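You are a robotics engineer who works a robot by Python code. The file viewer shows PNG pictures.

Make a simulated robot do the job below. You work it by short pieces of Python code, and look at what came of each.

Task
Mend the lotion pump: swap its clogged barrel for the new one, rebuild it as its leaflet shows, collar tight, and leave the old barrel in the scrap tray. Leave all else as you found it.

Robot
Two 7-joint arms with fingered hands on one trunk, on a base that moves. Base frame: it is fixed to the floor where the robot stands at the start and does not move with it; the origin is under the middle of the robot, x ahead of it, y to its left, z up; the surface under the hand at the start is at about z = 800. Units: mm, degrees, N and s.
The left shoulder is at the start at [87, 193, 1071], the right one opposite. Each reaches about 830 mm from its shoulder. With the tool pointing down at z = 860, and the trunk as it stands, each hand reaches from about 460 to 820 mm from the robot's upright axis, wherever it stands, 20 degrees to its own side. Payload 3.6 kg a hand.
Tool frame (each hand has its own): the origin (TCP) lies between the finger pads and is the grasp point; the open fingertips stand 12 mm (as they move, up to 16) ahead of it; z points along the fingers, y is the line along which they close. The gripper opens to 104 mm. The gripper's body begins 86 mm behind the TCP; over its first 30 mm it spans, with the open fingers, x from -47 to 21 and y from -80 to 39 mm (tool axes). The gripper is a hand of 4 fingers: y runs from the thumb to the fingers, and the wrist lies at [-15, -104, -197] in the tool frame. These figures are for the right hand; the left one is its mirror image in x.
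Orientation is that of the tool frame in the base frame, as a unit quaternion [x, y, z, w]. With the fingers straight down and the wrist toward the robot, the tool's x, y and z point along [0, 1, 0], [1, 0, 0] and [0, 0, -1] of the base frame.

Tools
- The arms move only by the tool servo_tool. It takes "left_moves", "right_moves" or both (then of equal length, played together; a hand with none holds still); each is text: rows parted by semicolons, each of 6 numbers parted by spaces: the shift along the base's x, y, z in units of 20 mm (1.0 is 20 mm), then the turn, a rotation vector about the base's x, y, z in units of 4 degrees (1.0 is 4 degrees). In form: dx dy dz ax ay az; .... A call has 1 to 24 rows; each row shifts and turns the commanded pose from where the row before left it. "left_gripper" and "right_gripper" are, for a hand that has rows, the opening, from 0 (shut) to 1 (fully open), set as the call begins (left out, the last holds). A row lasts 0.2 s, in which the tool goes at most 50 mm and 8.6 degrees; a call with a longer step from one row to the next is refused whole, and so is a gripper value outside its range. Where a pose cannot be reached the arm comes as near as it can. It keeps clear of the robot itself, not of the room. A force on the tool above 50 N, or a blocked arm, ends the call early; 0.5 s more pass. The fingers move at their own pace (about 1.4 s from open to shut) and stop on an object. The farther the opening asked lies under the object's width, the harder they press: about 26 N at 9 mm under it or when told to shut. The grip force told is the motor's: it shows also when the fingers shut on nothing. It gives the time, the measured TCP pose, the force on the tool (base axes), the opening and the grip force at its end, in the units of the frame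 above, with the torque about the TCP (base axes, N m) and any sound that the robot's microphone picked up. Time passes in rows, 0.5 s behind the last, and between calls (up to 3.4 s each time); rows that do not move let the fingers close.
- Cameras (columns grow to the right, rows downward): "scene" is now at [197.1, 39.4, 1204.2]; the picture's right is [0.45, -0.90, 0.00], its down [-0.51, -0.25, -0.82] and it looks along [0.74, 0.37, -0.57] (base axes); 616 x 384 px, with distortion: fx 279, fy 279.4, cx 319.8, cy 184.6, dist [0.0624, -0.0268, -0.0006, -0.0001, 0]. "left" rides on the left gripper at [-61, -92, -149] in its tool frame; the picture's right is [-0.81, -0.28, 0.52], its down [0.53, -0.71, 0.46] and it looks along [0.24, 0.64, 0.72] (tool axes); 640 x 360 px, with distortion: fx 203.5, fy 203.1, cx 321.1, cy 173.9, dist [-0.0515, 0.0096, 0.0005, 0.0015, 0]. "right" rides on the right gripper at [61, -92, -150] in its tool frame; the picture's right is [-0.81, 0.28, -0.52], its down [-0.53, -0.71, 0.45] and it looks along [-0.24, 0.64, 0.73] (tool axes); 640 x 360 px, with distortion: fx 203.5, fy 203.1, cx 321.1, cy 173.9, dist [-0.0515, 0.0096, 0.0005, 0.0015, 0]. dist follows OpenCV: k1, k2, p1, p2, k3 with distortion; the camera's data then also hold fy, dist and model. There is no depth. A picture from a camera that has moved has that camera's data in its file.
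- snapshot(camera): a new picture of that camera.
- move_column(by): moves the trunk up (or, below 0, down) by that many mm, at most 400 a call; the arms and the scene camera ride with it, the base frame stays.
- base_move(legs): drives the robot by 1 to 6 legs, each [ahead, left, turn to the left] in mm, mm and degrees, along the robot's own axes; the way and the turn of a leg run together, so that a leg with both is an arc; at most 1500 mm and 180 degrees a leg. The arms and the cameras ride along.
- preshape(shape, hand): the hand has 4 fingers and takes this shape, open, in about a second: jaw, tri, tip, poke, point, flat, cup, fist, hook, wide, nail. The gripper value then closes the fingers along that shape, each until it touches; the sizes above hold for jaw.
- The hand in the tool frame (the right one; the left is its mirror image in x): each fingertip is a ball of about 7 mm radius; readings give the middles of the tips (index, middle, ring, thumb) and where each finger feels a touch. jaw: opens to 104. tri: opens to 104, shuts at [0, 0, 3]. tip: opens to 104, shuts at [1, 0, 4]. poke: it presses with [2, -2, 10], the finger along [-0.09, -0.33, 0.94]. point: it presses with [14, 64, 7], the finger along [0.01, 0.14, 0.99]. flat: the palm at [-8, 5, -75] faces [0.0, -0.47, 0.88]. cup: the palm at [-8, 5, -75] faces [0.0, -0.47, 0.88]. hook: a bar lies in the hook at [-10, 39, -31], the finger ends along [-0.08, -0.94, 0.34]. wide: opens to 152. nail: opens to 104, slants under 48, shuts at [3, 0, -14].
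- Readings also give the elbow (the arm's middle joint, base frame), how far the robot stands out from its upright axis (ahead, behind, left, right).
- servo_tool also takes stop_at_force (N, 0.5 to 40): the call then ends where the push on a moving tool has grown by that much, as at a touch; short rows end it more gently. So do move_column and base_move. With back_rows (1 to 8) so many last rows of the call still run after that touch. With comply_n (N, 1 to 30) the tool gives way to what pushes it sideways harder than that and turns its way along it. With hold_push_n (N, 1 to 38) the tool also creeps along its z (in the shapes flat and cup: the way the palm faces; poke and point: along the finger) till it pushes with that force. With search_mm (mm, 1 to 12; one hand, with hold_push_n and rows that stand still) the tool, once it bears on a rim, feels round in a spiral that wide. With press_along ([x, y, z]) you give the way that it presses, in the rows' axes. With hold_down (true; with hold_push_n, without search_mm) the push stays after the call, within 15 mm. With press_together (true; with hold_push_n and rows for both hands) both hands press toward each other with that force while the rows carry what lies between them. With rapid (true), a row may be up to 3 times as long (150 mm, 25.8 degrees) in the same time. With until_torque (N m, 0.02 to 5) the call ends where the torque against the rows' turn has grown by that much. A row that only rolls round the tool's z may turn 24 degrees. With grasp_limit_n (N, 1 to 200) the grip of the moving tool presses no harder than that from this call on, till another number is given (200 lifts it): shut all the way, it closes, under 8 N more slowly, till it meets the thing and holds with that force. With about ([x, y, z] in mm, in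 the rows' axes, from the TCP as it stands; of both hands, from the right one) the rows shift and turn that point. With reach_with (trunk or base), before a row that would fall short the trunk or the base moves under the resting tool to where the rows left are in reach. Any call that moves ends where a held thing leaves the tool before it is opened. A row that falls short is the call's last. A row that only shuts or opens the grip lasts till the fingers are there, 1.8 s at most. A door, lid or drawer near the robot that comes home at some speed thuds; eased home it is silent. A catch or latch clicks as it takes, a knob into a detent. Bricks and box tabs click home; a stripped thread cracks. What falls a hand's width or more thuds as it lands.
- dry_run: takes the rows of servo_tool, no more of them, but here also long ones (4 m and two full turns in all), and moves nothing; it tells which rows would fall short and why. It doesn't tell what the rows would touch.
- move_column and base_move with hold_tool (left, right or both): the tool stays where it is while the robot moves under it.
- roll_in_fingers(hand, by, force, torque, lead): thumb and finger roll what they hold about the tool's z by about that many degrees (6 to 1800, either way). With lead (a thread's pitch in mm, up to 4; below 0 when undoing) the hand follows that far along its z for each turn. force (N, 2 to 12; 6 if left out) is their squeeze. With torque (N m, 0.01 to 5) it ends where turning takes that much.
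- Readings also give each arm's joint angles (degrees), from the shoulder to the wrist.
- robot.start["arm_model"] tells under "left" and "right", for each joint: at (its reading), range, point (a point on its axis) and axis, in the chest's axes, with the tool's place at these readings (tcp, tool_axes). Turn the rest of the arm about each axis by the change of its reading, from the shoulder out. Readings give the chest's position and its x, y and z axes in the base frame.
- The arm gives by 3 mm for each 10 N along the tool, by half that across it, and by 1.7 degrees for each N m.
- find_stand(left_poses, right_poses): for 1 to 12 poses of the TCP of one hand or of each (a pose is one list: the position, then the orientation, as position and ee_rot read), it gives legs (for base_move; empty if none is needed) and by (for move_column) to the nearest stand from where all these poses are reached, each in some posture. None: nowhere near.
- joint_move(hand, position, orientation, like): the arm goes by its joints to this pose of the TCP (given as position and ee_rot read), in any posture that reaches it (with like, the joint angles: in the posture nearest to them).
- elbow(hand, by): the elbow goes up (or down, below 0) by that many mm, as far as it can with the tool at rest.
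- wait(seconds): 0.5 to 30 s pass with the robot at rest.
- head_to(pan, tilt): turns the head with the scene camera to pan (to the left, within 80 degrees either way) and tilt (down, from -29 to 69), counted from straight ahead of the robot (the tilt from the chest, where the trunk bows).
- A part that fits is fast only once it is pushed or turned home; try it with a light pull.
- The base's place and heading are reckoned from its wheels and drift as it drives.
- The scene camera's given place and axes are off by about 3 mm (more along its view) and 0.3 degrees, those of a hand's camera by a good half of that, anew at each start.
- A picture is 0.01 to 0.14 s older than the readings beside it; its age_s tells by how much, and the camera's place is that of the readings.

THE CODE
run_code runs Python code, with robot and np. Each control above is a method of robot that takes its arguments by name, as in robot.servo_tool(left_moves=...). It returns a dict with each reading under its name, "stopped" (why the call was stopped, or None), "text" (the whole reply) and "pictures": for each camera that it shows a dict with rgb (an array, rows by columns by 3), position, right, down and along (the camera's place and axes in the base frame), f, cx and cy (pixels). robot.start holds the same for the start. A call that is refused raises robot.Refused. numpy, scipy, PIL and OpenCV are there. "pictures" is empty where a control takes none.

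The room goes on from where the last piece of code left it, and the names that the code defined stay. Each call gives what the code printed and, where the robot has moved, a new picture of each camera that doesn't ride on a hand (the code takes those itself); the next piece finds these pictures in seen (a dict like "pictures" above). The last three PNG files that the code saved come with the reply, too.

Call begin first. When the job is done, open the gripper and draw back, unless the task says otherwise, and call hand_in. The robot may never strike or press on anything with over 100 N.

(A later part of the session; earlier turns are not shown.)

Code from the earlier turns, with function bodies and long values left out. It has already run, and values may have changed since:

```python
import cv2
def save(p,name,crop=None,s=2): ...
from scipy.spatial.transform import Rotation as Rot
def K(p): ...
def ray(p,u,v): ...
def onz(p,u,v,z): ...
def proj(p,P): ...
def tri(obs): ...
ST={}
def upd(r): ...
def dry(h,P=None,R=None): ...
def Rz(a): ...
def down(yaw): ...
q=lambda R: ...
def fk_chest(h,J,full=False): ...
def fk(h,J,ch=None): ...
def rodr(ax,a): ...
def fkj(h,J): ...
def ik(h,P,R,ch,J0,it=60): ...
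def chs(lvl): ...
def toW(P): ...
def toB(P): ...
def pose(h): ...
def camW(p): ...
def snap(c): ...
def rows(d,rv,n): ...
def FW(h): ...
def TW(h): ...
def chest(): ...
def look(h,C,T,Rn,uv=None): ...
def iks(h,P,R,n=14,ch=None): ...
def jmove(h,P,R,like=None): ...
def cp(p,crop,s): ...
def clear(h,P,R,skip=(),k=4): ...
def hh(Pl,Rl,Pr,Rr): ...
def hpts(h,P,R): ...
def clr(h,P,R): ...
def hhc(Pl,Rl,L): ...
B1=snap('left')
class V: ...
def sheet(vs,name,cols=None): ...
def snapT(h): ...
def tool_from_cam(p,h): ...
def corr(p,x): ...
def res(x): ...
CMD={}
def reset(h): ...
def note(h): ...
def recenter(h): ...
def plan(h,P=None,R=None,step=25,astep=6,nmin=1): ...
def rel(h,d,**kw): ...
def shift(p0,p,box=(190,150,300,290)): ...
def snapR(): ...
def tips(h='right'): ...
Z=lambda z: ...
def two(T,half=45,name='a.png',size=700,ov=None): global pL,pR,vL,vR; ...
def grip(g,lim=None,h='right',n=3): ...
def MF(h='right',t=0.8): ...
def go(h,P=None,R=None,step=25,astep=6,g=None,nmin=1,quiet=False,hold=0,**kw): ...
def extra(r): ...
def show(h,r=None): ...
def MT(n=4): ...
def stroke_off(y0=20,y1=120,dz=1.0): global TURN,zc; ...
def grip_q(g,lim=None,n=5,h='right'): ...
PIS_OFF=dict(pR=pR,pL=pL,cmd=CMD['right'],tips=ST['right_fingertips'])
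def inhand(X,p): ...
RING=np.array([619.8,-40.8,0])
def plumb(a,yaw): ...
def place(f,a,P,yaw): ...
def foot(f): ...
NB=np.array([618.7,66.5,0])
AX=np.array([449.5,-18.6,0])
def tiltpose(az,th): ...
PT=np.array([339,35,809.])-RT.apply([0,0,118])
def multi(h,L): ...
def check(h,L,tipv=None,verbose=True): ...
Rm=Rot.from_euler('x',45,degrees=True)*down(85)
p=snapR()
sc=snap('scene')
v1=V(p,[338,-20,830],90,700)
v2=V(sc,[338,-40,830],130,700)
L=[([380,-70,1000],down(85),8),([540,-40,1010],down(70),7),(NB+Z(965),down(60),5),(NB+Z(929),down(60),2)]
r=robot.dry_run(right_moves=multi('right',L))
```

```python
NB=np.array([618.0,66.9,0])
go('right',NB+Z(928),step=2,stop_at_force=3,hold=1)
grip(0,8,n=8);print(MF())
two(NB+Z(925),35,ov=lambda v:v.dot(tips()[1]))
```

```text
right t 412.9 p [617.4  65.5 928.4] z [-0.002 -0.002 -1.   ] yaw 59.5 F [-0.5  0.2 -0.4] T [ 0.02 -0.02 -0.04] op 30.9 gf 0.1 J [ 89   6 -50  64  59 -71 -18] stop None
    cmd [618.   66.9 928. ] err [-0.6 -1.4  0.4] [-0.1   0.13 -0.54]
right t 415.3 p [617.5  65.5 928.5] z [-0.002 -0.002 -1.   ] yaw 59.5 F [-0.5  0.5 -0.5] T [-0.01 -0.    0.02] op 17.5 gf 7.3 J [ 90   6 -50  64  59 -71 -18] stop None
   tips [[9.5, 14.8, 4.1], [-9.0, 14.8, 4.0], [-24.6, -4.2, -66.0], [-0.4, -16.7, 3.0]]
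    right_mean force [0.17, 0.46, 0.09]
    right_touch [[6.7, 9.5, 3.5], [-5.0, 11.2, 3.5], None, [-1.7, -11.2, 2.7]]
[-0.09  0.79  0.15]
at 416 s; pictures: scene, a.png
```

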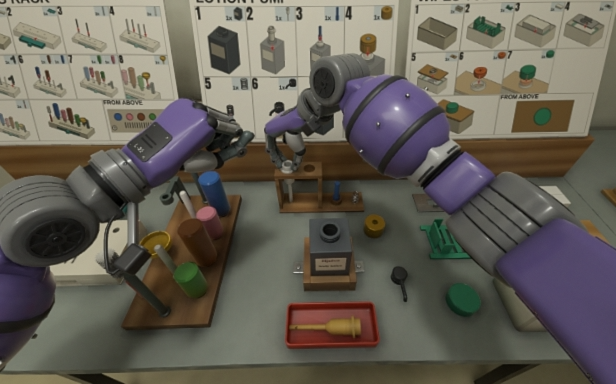

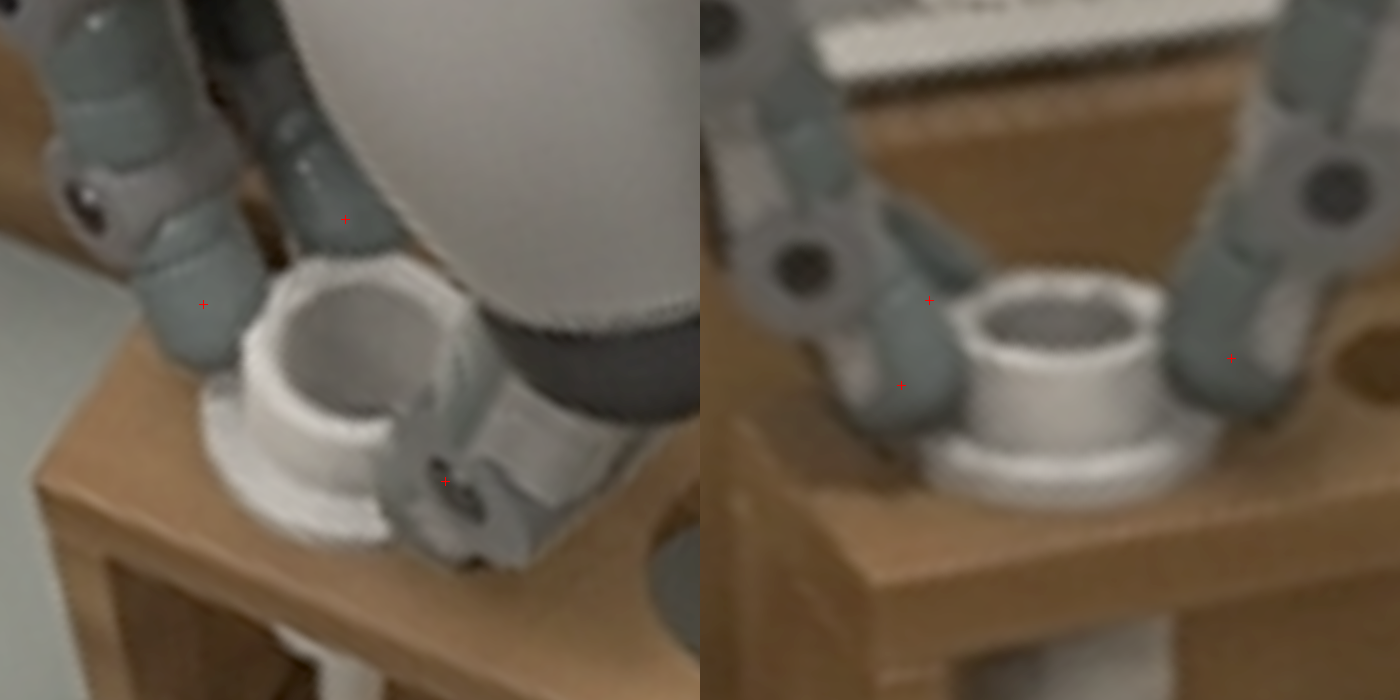

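```python
rel('right',[0.3,1.0,3],step=1.5,quiet=True,hold=1);print(MF())
rel('right',[0,0,45],step=4,hold=1);print(MF(),ST.get('right_touch'))
rel('right',[0,0,88],step=6,hold=1);print(MF(),ST.get('right_touch'))
two(NB+Z(995),90)
```

```text
[-0.67 -0.44 -0.53]
right t 420.6 p [617.8  66.2 977.8] z [-0.002 -0.002 -1.   ] yaw 59.5 F [-0.3  0.2 -1. ] T [-0.02 -0.02  0.02] op 16.6 gf 7.8 J [ 94   5 -48  65  60 -76 -16] stop None
    cmd [618.3  67.9 976. ] err [-0.5 -1.7  1.8] [-0.1   0.13 -0.54]
[ 0.29 -0.03 -0.18] [[6.2, 9.4, 3.7], [-6.0, 11.4, 4.6], None, [0.4, -11.8, 3.6]]
right t 424.8 p [ 618.2   67.9 1065.2] z [-0.002 -0.002 -1.   ] yaw 59.5 F [ 0.2  0.3 -0.3] T [0.03 0.   0.01] op 16.6 gf 8.1 J [104   4 -47  62  65 -83 -14] stop None
    cmd [ 618.3   67.9 1064. ] err [-0.1  0.   1.2] [-0.1   0.13 -0.54]
[ 0.1  -0.24 -0.09] [[5.9, 10.1, 4.6], [-6.0, 10.7, 3.7], None, [0.2, -12.0, 3.7]]
at 426 s; pictures: scene, a.png
```

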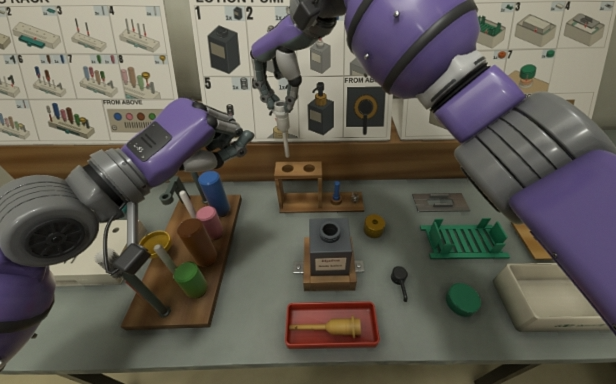

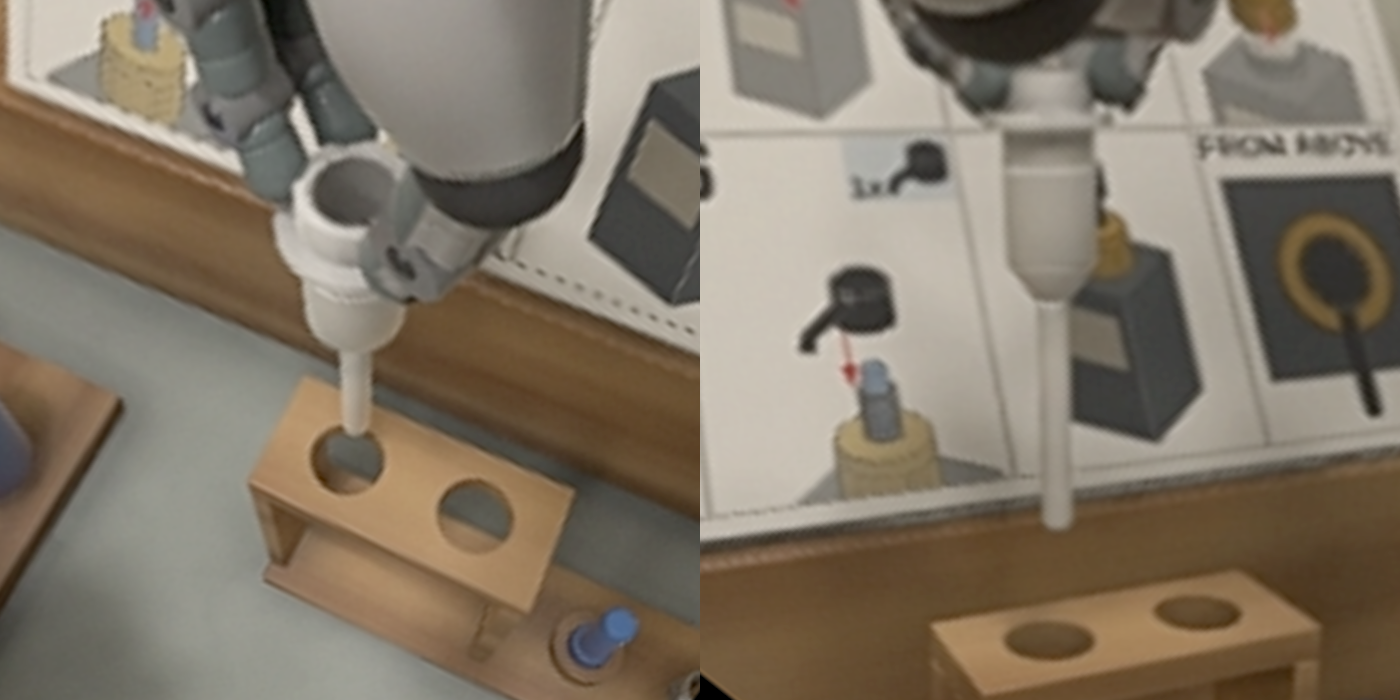

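```python
go('right',[600,-15,1064],down(70),step=12,quiet=True)
go('right',AX+Z(1064),down(90),step=12,astep=4,quiet=True)
go('right',AX+Z(1052),step=6,hold=2)
two(AX+Z(985),80)
```

```text
right t 431.4 p [ 449.   -18.9 1052.2] z [ 0.004  0.001 -1.   ] yaw 89.6 F [-0.4 -0.1 -0.3] T [ 0.01  0.   -0.01] op 15.8 gf 7.9 J [ 88  25 -39 106  86 -97 -21] stop None
    cmd [ 449.5  -18.6 1052. ] err [-0.5 -0.3  0.2] [ 0.04 -0.23 -0.44]
at 431 s; pictures: scene, a.png
```

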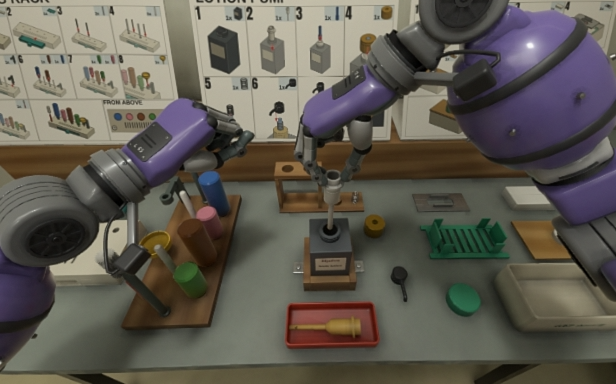

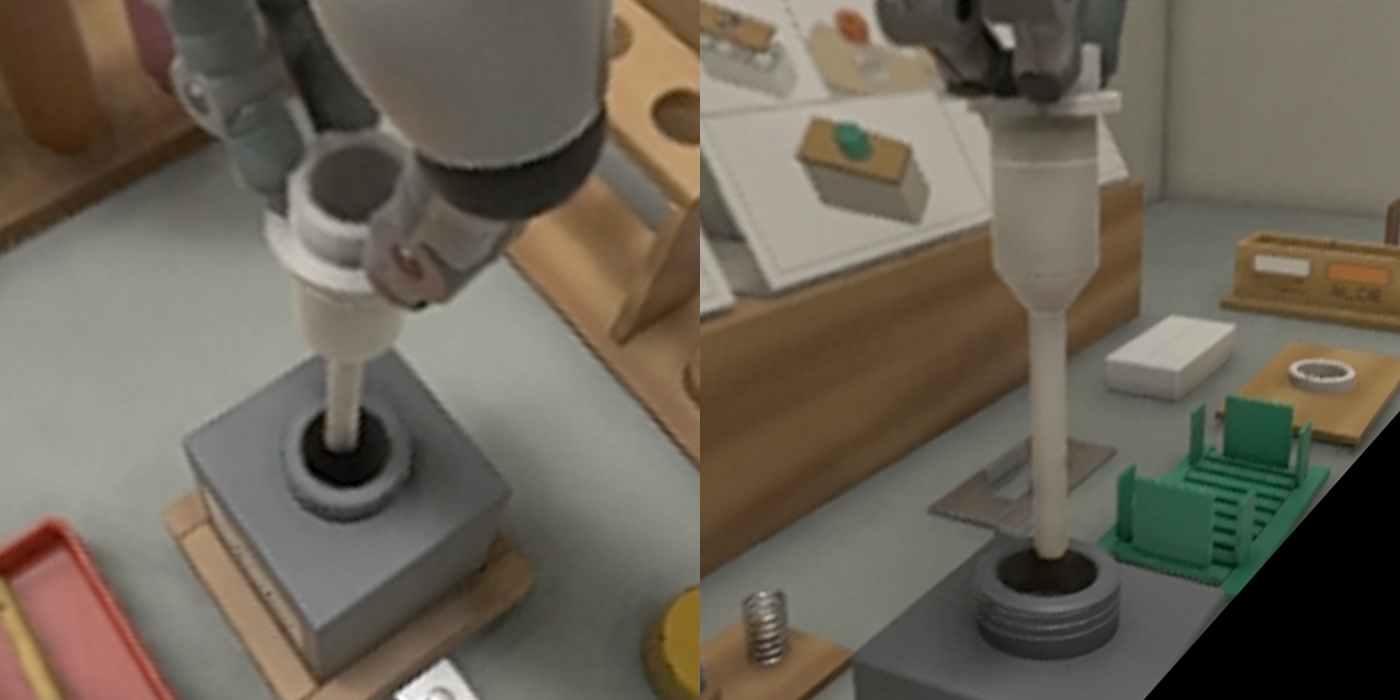

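```python
go('right',AX+Z(988),step=5,stop_at_force=2.5,hold=1)
two(AX+Z(945),35)
```

```text
right t 434.6 p [451.2 -19.9 991.3] z [ 0.004  0.001 -1.   ] yaw 89.6 F [ 0.9  0.3 -0.1] T [-0.01 -0.03 -0.03] op 16.8 gf 8.2 J [ 80  27 -41 107  81 -92 -26] stop None
    cmd [449.5 -18.6 988. ] err [ 1.7 -1.3  3.3] [ 0.04 -0.23 -0.44]
at 435 s; pictures: scene, a.png
```

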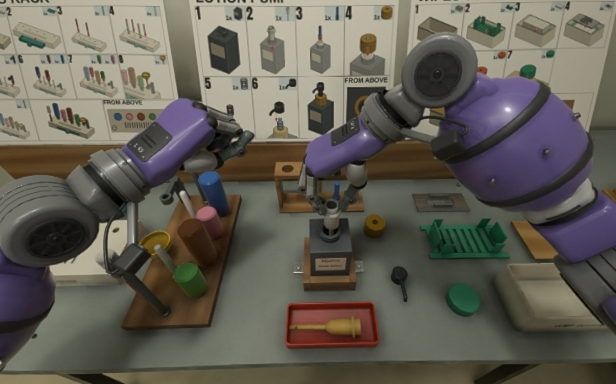

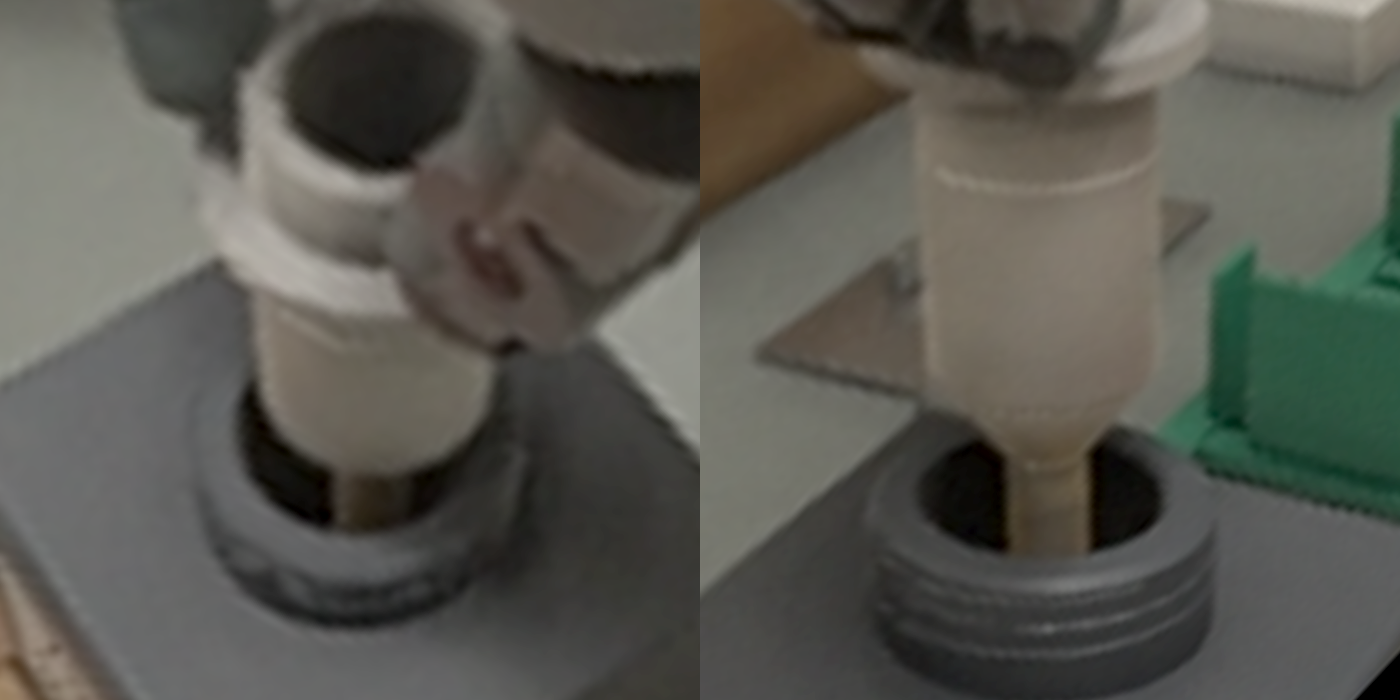

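```python
def off2(dR,dL):
    M=np.array([vR.A[0][:2],vL.A[0][:2]]);s=vR.d/vR.f;sl=vL.d/vL.f
    return np.r_[np.linalg.solve(M,[dR*s,dL*sl]),0]
o=off2(16,2);print(o)
rel('right',-o*0.9+[0,0,-4],step=2,quiet=True)
go('right',CMD['right'][0]*[1,1,0]+Z(960),step=2,stop_at_force=2.5,hold=1);print(MF())
two(AX+Z(945),35,name='b.png')
if not ST['stopped']:
    go('right',CMD['right'][0]*[1,1,0]+Z(936),step=1.5,stop_at_force=2.5,hold=1);print(MF())
two(AX+Z(938),35)
```

```text
[ 0.763 -1.752  0.   ]
right t 438.4 p [450.7 -17.3 963.1] z [ 0.002  0.    -1.   ] yaw 89.6 F [ 0.4 -0.2  0.8] T [-0.    0.03 -0.01] op 16.6 gf 8.0 J [ 77  27 -42 107  79 -89 -29] stop None
    cmd [448.8 -17.  960. ] err [ 1.9 -0.3  3.1] [ 0.02 -0.11 -0.44]
[-0.35  0.02  0.08]
right t 442.9 p [450.6 -18.  943.1] z [ 0.002  0.    -1.   ] yaw 89.6 F [-0.4 -0.6  0.7] T [-0.02  0.02  0.02] op 17.1 gf 7.8 J [ 75  27 -43 106  78 -87 -30] stop stopped in row 16 (right hand): the force on the tool changed by as much as was asked; the commanded pose now lies on the row's line, as far along as the tool got
    cmd [448.8 -17.  943.1] err [ 1.8 -1.   0. ] [ 0.02 -0.11 -0.44]
[-1.17 -0.26  0.92]
at 444 s; pictures: scene, b.png, a.png
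```

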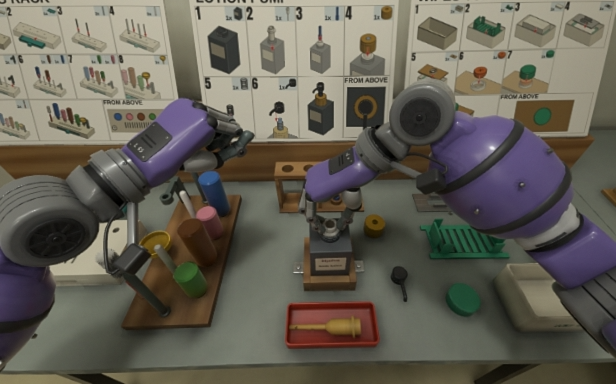

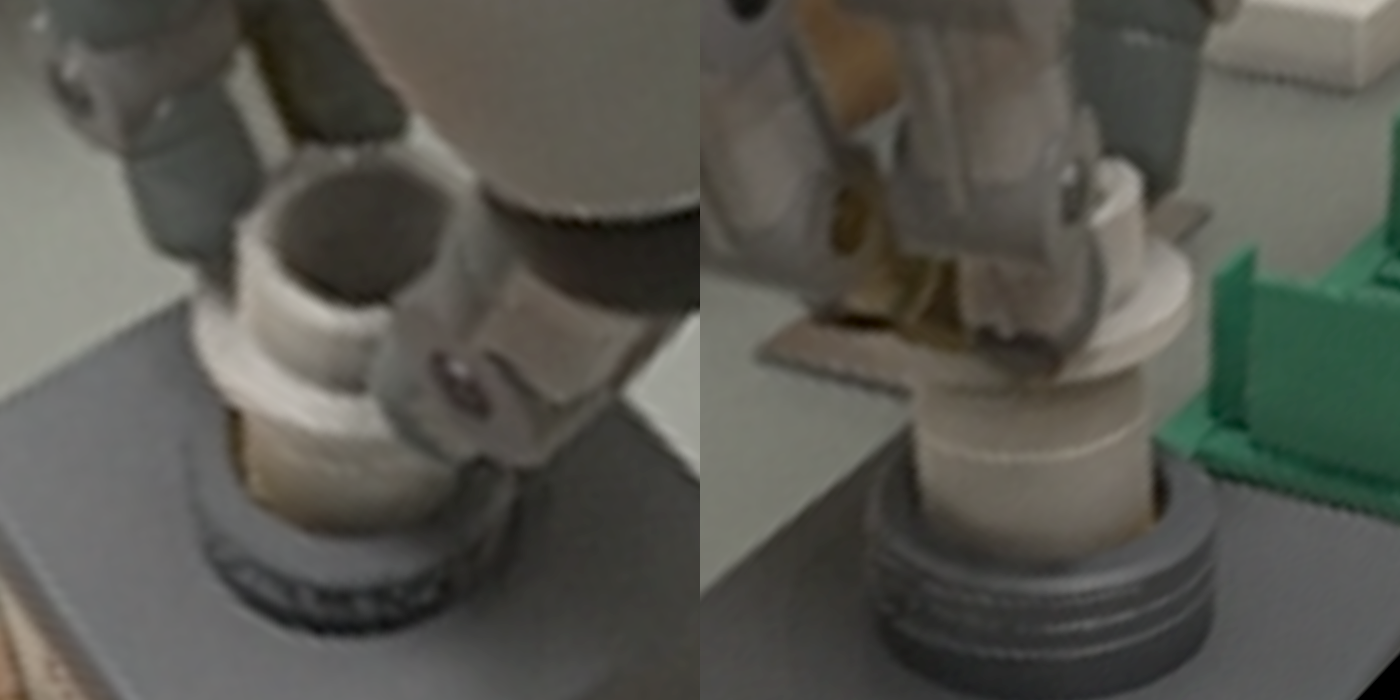

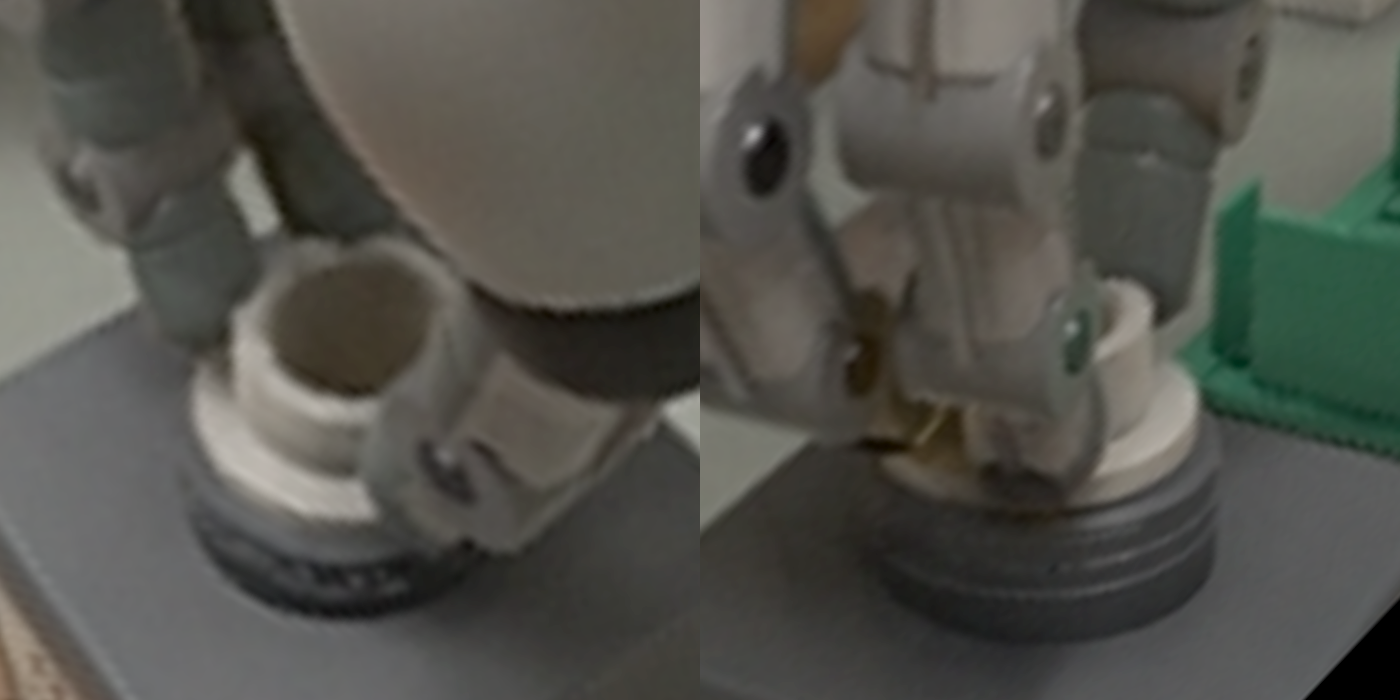

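```python
rel('right',[-1.2,0,-1.5],step=1,hold=2);print(MF())
grip(0.32,n=6)
rel('right',[0,0,40],step=6,hold=1)
two(AX+Z(935),30,ov=lambda v:v.circ(AX+Z(940),11.5).circ(AX+Z(930),16.5))
NBIN=dict(pR=pR,pL=pL)
```

```text
right t 444.6 p [448.4 -18.2 943.7] z [ 0.004  0.003 -1.   ] yaw 89.6 F [ 0.2 -0.6  0.8] T [-0.04 -0.   -0.01] op 17.0 gf 8.4 J [ 75  27 -43 106  77 -87 -30] stop None
    cmd [447.6 -17.  941.6] err [ 0.8 -1.2  2.1] [ 0.15 -0.21 -0.44]
[ 0.49 -0.49  1.88]
right t 447.6 p [448.3 -16.8 942.3] z [ 0.004  0.001 -1.   ] yaw 89.6 F [-0.5 -0.4 -0.7] T [-0.03 -0.01  0.02] op 33.7 gf 0.1 J [ 74  28 -43 106  77 -87 -30] stop None
   tips [[8.4, 24.5, 4.1], [-8.9, 24.0, 4.5], [-26.0, -6.7, -55.5], [-0.3, -24.7, 3.0]]
    right_mean force [0.05, 0.07, 0.7]
right t 449.4 p [449.4 -17.7 982. ] z [ 0.004  0.003 -1.   ] yaw 89.6 F [ 0.6 -0.1 -0.1] T [-0.01 -0.    0.05] op 33.7 gf 0.0 J [ 79  27 -42 107  80 -91 -27] stop None
    cmd [447.6 -17.  981.6] err [ 1.7 -0.7  0.4] [ 0.15 -0.21 -0.44]
at 449 s; pictures: scene, a.png
```

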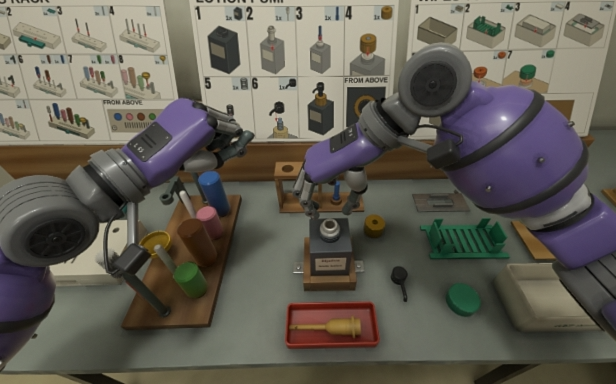

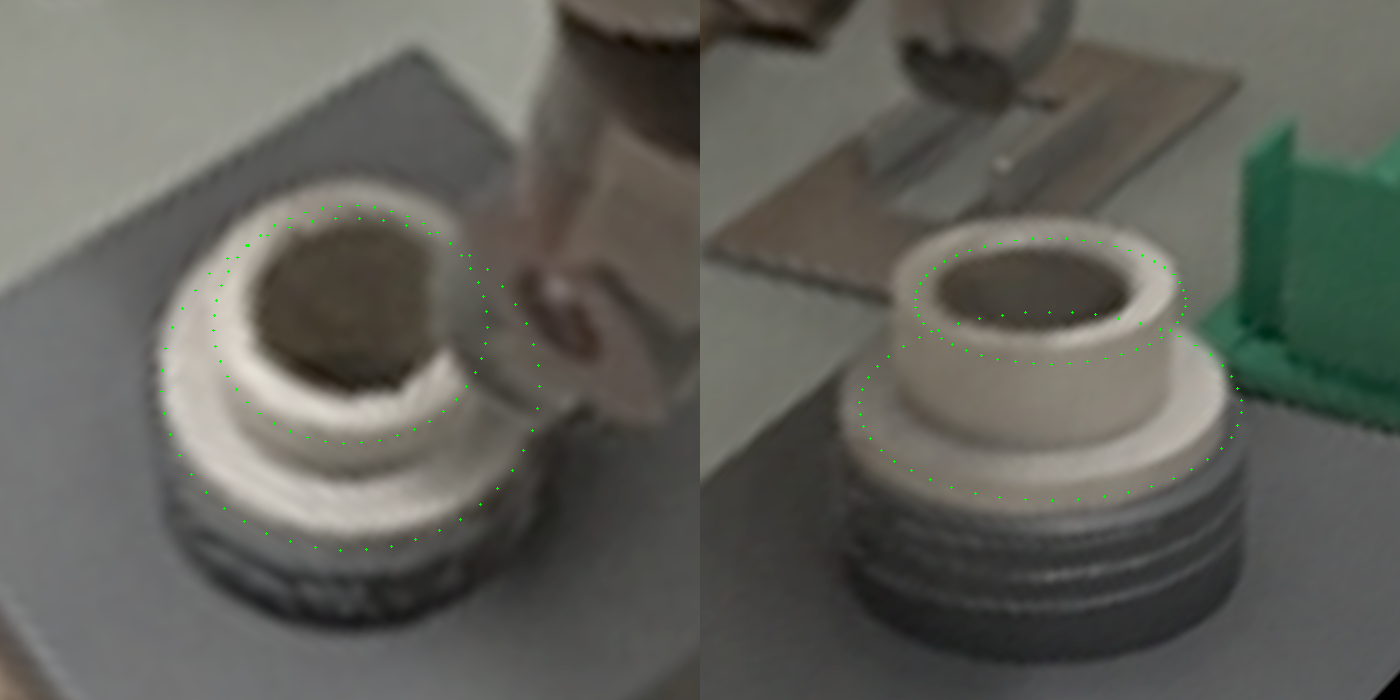

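```python
def likeL(p,ref=None):
    ref=ref or B1
    q_=dict(p)
    s=shift(ref,p,(560,262,630,320))
    M=np.float32([[1,0,s[0]],[0,1,s[1]]])
    q_=dict(ref);q_['rgb']=cv2.warpAffine(p['rgb'].astype(np.uint8),M,(640,360),flags=cv2.INTER_CUBIC|cv2.WARP_INVERSE_MAP);print(s)
    return q_
va=V(likeL(PIS_OFF['pL'],pL),AX+Z(932),28,700);vb=V(pL,AX+Z(932),28,700)
for v in(va,vb):v.circ(AX+Z(940),11.5).circ(AX+Z(930),16.5).circ(AX+Z(915),17.3)
sheet([va,vb],'a.png')
go('right',AX+Z(1000),quiet=True)
r=upd(robot.elbow(hand='right',by=60));show('right')
go('right',[560,-55,1000],down(45),step=15,astep=5,quiet=True,g=0.27)
go('right',RING+[0,-3,960],down(0),step=15,astep=5,quiet=True)
go('right',RING+[0,-1,893],step=8,hold=1,stop_at_force=4)
two(RING+Z(850),35,name='b.png',ov=lambda v:v.circ(RING+Z(819),8.7).circ(RING+Z(868),6).dot(tips()[1]))
```

```text
[-0.976 -0.881]
right t 450.9 p [449.6 -19.2 998.2] z [ 0.004 -0.001 -1.   ] yaw 89.6 F [-0.3  0.2 -0.1] T [-0.01 -0.03 -0.02] op 33.5 gf 0.1 J [ 94  35 -59 107  92 -78 -25] stop None
right t 458.4 p [621.1 -42.8 891.9] z [-0.003 -0.    -1.   ] yaw -0.2 F [ 0.3 -0.1 -0.5] T [0.03 0.01 0.  ] op 27.4 gf 0.1 J [ 90  22 -69  85  33 -78  59] stop None
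    cmd [619.8 -41.8 893. ] err [ 1.3 -1.  -1.1] [-0.03  0.16 -0.16]
at 458 s; pictures: scene, a.png, b.png
```

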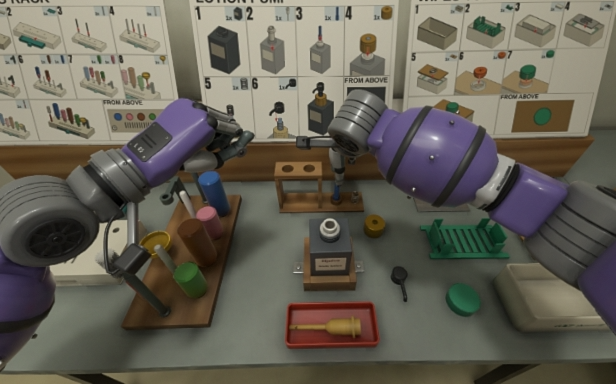

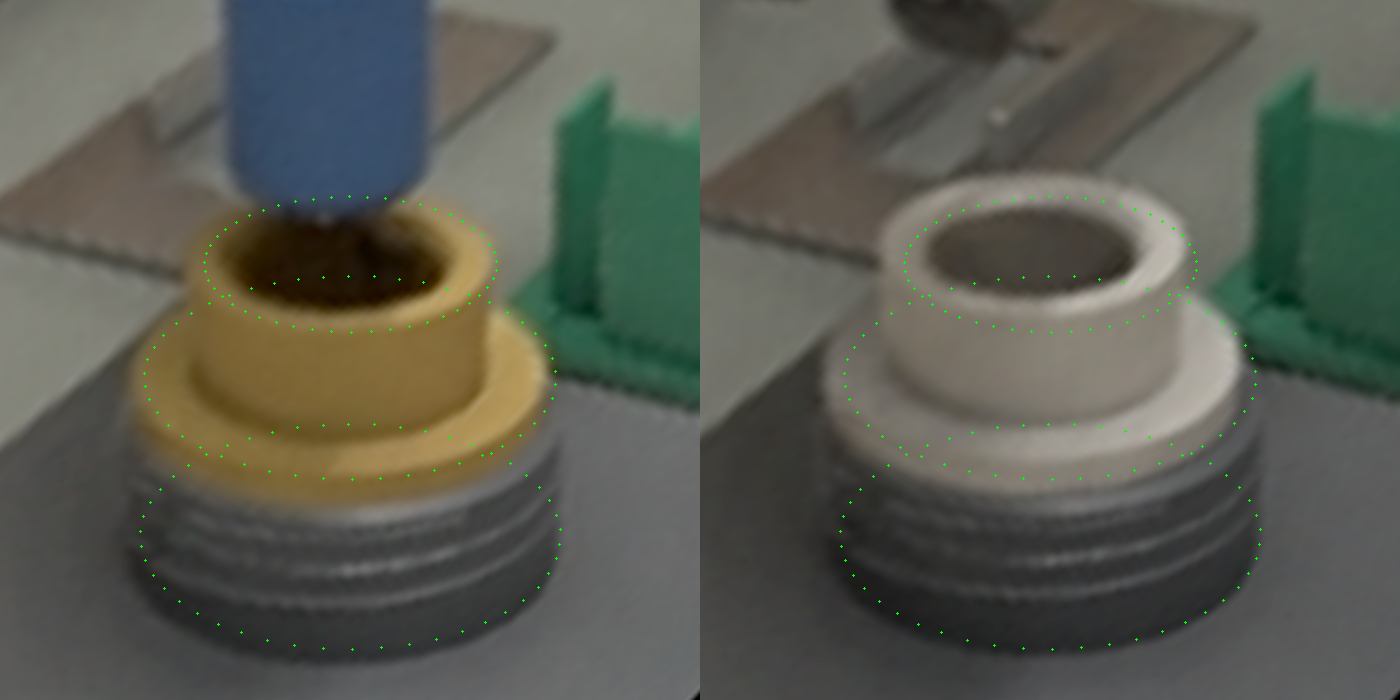

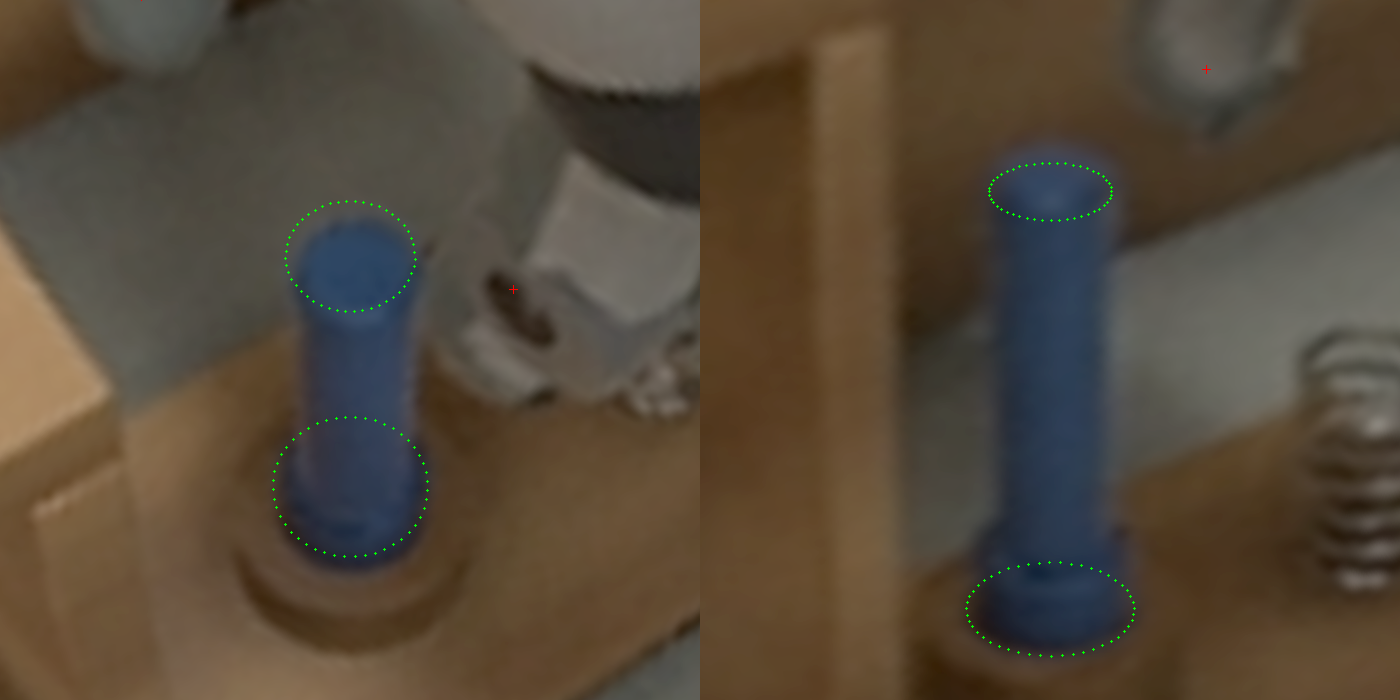

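```python
print(vR.onz(357,272,868))
go('right',[616.0,-41.2,861.5],step=4,hold=1,stop_at_force=3)
grip(0,8,n=8);print(MF())
two(RING+Z(845),35,name='b.png')
rel('right',[0,0,22],step=2,hold=1);print(MF(),ST.get('right_touch'))
rel('right',[0,-3,60],step=8,hold=1,quiet=True)
two(RING+Z(915),45)
```

```text
[617.891 -40.315 868.   ]
right t 460.5 p [619.3 -44.1 860.8] z [-0.003 -0.    -1.   ] yaw -0.2 F [ 0.1  0.8 -0.1] T [-0.02  0.   -0.02] op 27.4 gf 0.0 J [ 88  21 -72  84  31 -74  60] stop None
    cmd [616.  -41.2 861.5] err [ 3.3 -2.9 -0.7] [-0.03  0.16 -0.16]
right t 463.3 p [619.4 -43.9 861.2] z [-0.001 -0.002 -1.   ] yaw -0.2 F [ 0.1 -0.7  0.4] T [0.01 0.03 0.01] op 3.1 gf 7.8 J [ 88  21 -72  84  31 -74  60] stop None
   tips [[7.2, 7.8, 3.8], [-8.8, 6.9, 4.2], [-25.6, -5.5, -66.3], [0.5, -9.9, 3.1]]
    right_mean force [0.18, -0.07, 0.21]
    right_touch [[5.8, 5.0, 4.5], [-5.2, 4.2, 3.9], None, [0.9, -3.8, 2.8]]
[ 0.11 -0.28  0.08]
right t 466.8 p [617.4 -40.8 884.2] z [-0.001 -0.002 -1.   ] yaw -0.2 F [-0.5 -0.4  0. ] T [ 0.01 -0.04 -0.02] op 3.4 gf 7.3 J [ 90  22 -70  86  33 -77  60] stop None
    cmd [616.  -41.2 883.5] err [1.4 0.4 0.7] [-0.09  0.07 -0.16]
[-0.2  -0.03  0.16] [[4.6, 5.1, 4.6], [-4.9, 4.5, 4.1], None, [0.6, -4.6, 3.6]]
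at 470 s; pictures: scene, b.png, a.png
```

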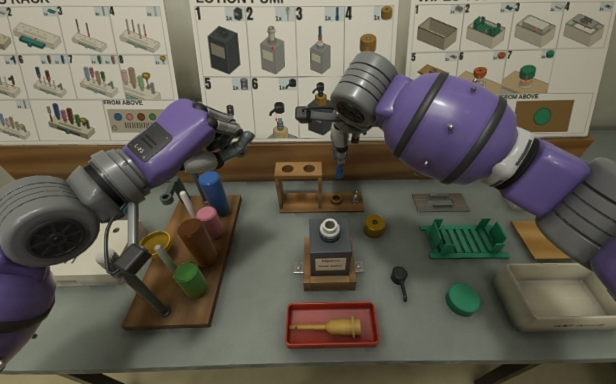

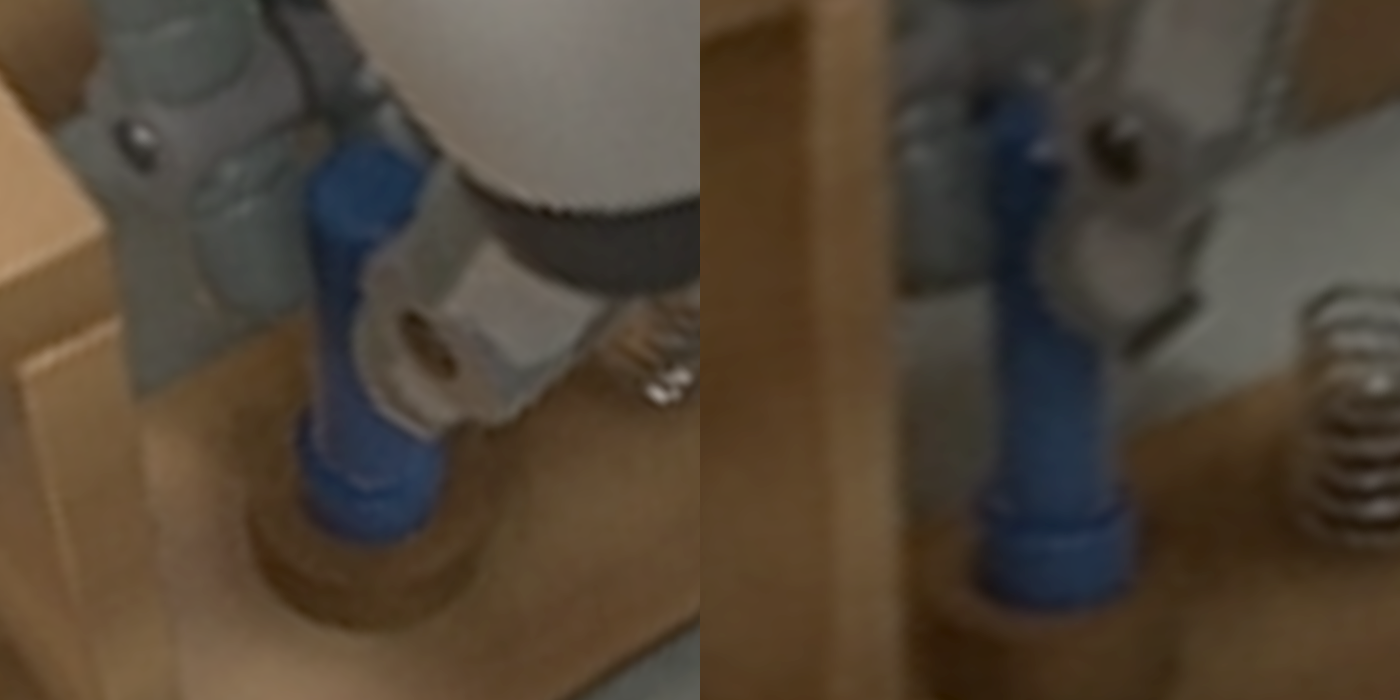

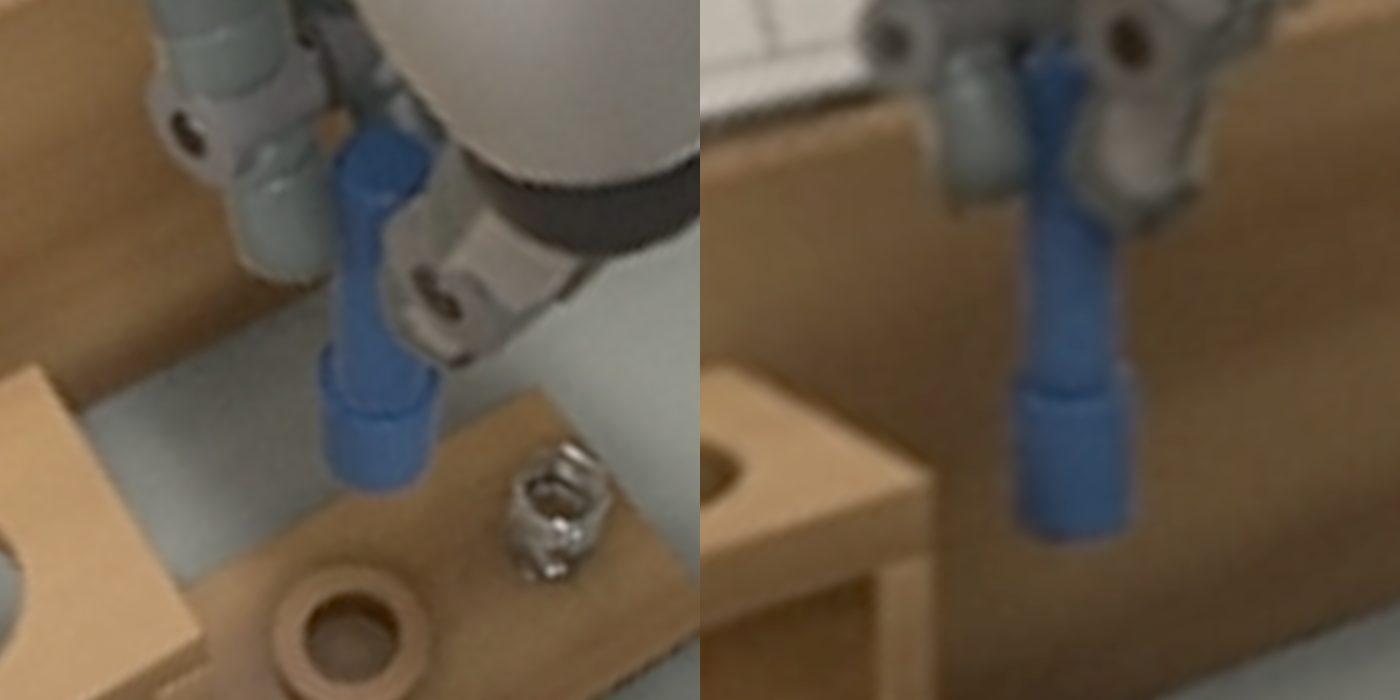

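```python
go('right',[600,-50,1015],step=15,quiet=True)
go('right',[520,-35,1015],down(50),step=15,astep=5,quiet=True)
go('right',AX+Z(1015),down(90),step=15,astep=5,quiet=True)
go('right',AX+Z(1001),step=5,hold=2)
two(AX+Z(962),40)
```

```text
right t 476.6 p [ 452.1  -19.5 1003.1] z [-0.002 -0.002 -1.   ] yaw 89.8 F [-0.3  0.2 -0.9] T [-0.02 -0.02 -0.02] op 1.7 gf 8.2 J [ 94  35 -58 106  92 -78 -25] stop None
    cmd [ 449.5  -18.6 1001. ] err [ 2.6 -0.9  2.1] [-0.13  0.09 -0.21]
at 477 s; pictures: scene, a.png
```

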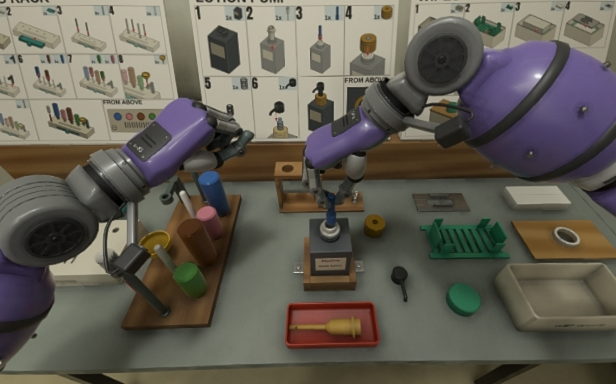

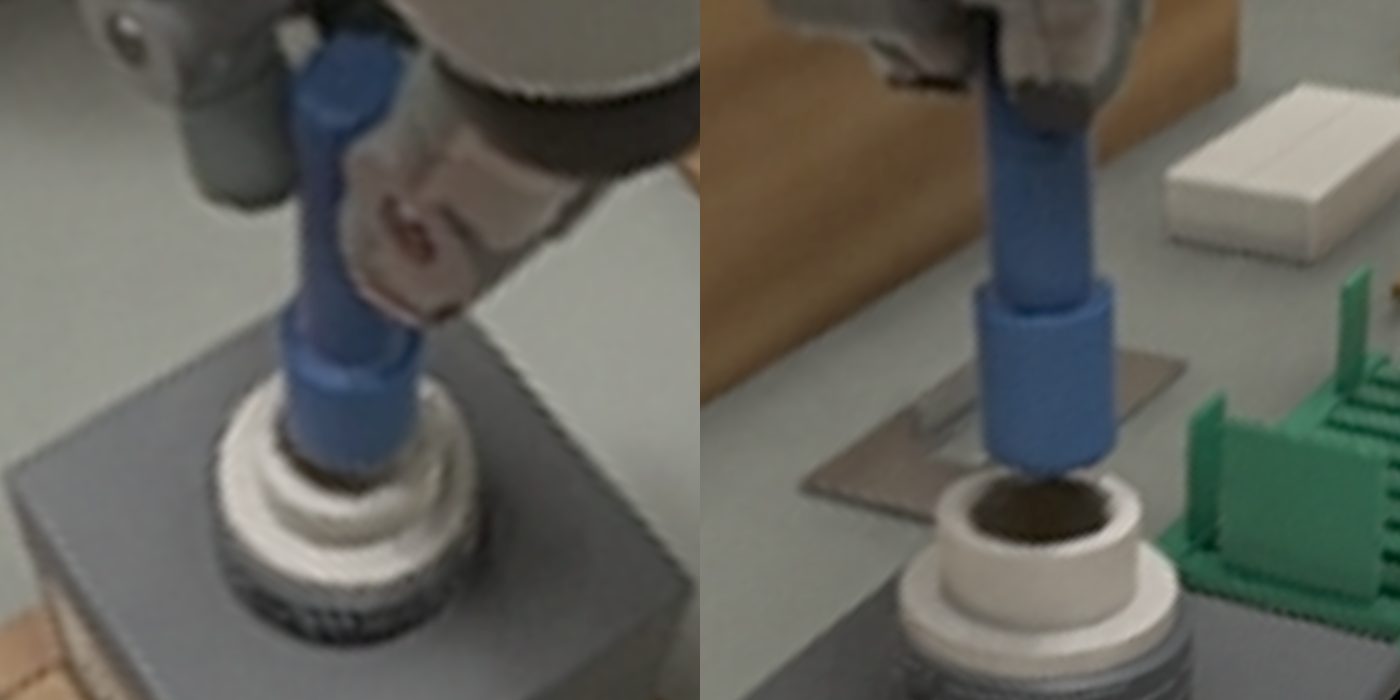

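```python
def fix(foot_tool,off,lean,Lz,dz=0):
    # off: world offset of the foot from its target; lean: foot minus top offset over length Lz
    P,R=CMD['right'];F=P+R.apply(foot_tool)
    w=np.array([lean[0],lean[1],-Lz]);w/=np.linalg.norm(w);ax=np.cross(w,[0,0,-1.])
    Rn=Rot.from_rotvec(ax)*R
    return F-off+Z(dz)-Rn.apply(foot_tool),Rn
o=off2(4,11);ln=off2(0,13);print(o,ln)
go('right',*fix([0,0,55],o,ln,47,-3),step=1.5,astep=1,hold=2)
two(AX+Z(950),25)
```

```text
[-0.518 -1.635  0.   ] [-0.913 -1.403  0.   ]
right t 477.7 p [ 451.4  -19.6 1000.4] z [ 0.025  0.031 -0.999] yaw 89.8 F [ 0.6 -0.2  0.2] T [-0.03 -0.    0.01] op 1.7 gf 7.2 J [ 92  36 -58 108  92 -76 -26] stop None
    cmd [449.  -18.6 998. ] err [ 2.4 -1.   2.4] [ 0.04 -0.34 -0.22]
at 478 s; pictures: scene, a.png
```

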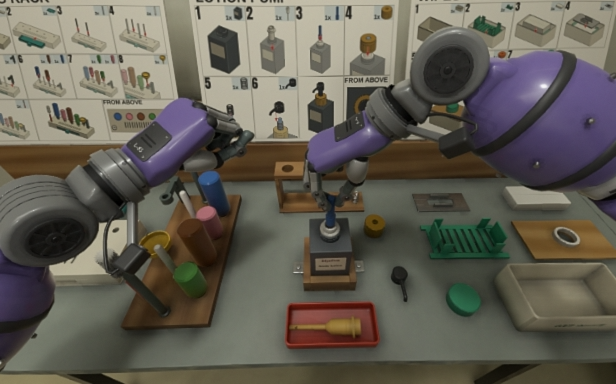

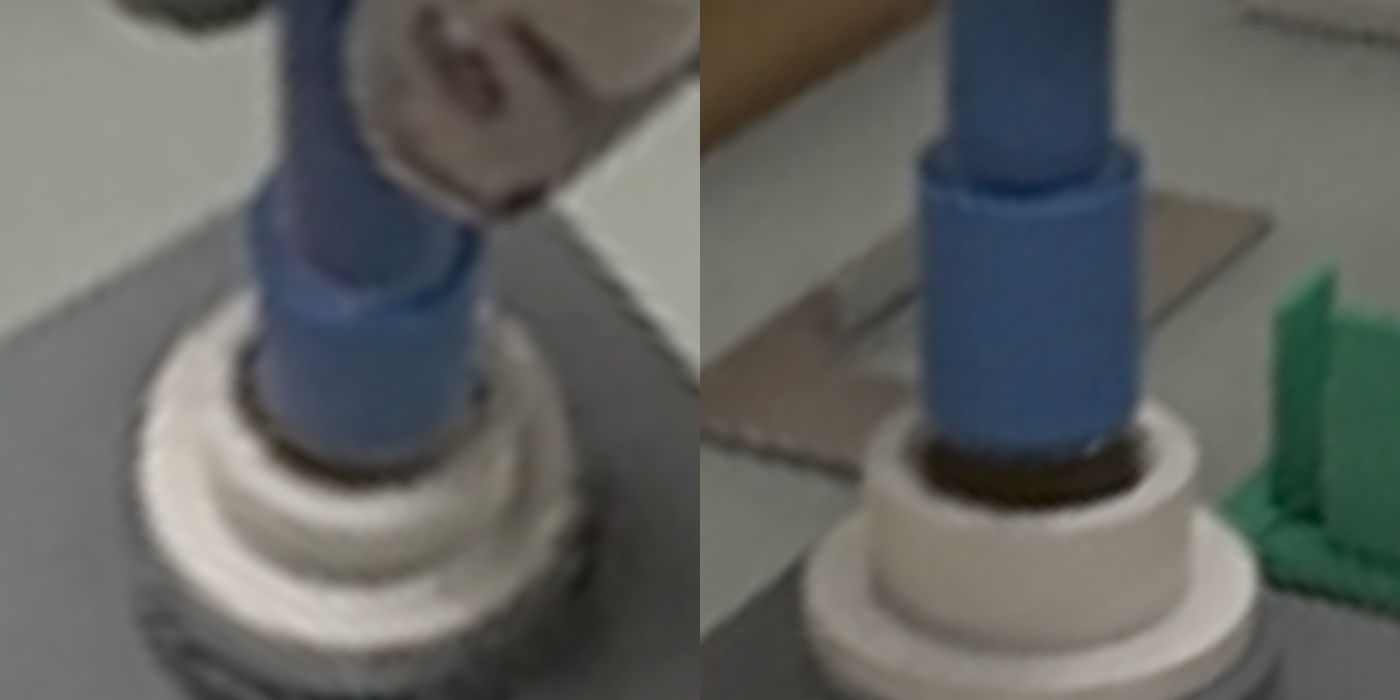

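```python
o=off2(5,0)
rel('right',-o+Z(-1.5),quiet=True)
rel('right',[0,0,-12],step=1,stop_at_force=2,hold=1);print(MF())
two(AX+Z(950),30,name='b.png')
if not ST['stopped']:
    rel('right',[0,0,-14],step=1,stop_at_force=2,hold=1);print(MF())
two(AX+Z(950),35)
```

```text
right t 481.3 p [450.9 -18.5 985.7] z [ 0.023  0.03  -0.999] yaw 89.8 F [-1.   0.6 -0.5] T [-0.03  0.01 -0.01] op 2.0 gf 7.5 J [ 91  36 -58 108  90 -75 -27] stop None
    cmd [448.8 -18.3 984.5] err [ 2.2 -0.3  1.2] [ 0.03 -0.22 -0.22]
[-0.29 -0.02 -0.34]
right t 485.5 p [450.8 -18.7 971.3] z [ 0.023  0.03  -0.999] yaw 89.8 F [ 0.3 -0.4  0.5] T [0.02 0.02 0.03] op 2.6 gf 8.0 J [ 89  37 -59 108  89 -74 -27] stop stopped in row 14 (right hand): the force on the tool changed by as much as was asked; the commanded pose now lies on the row's line, as far along as the tool got
    cmd [448.8 -18.3 971.3] err [ 2.  -0.4  0. ] [ 0.03 -0.22 -0.22]
[ 0.12 -0.1   0.79]
at 486 s; pictures: scene, b.png, a.png
```

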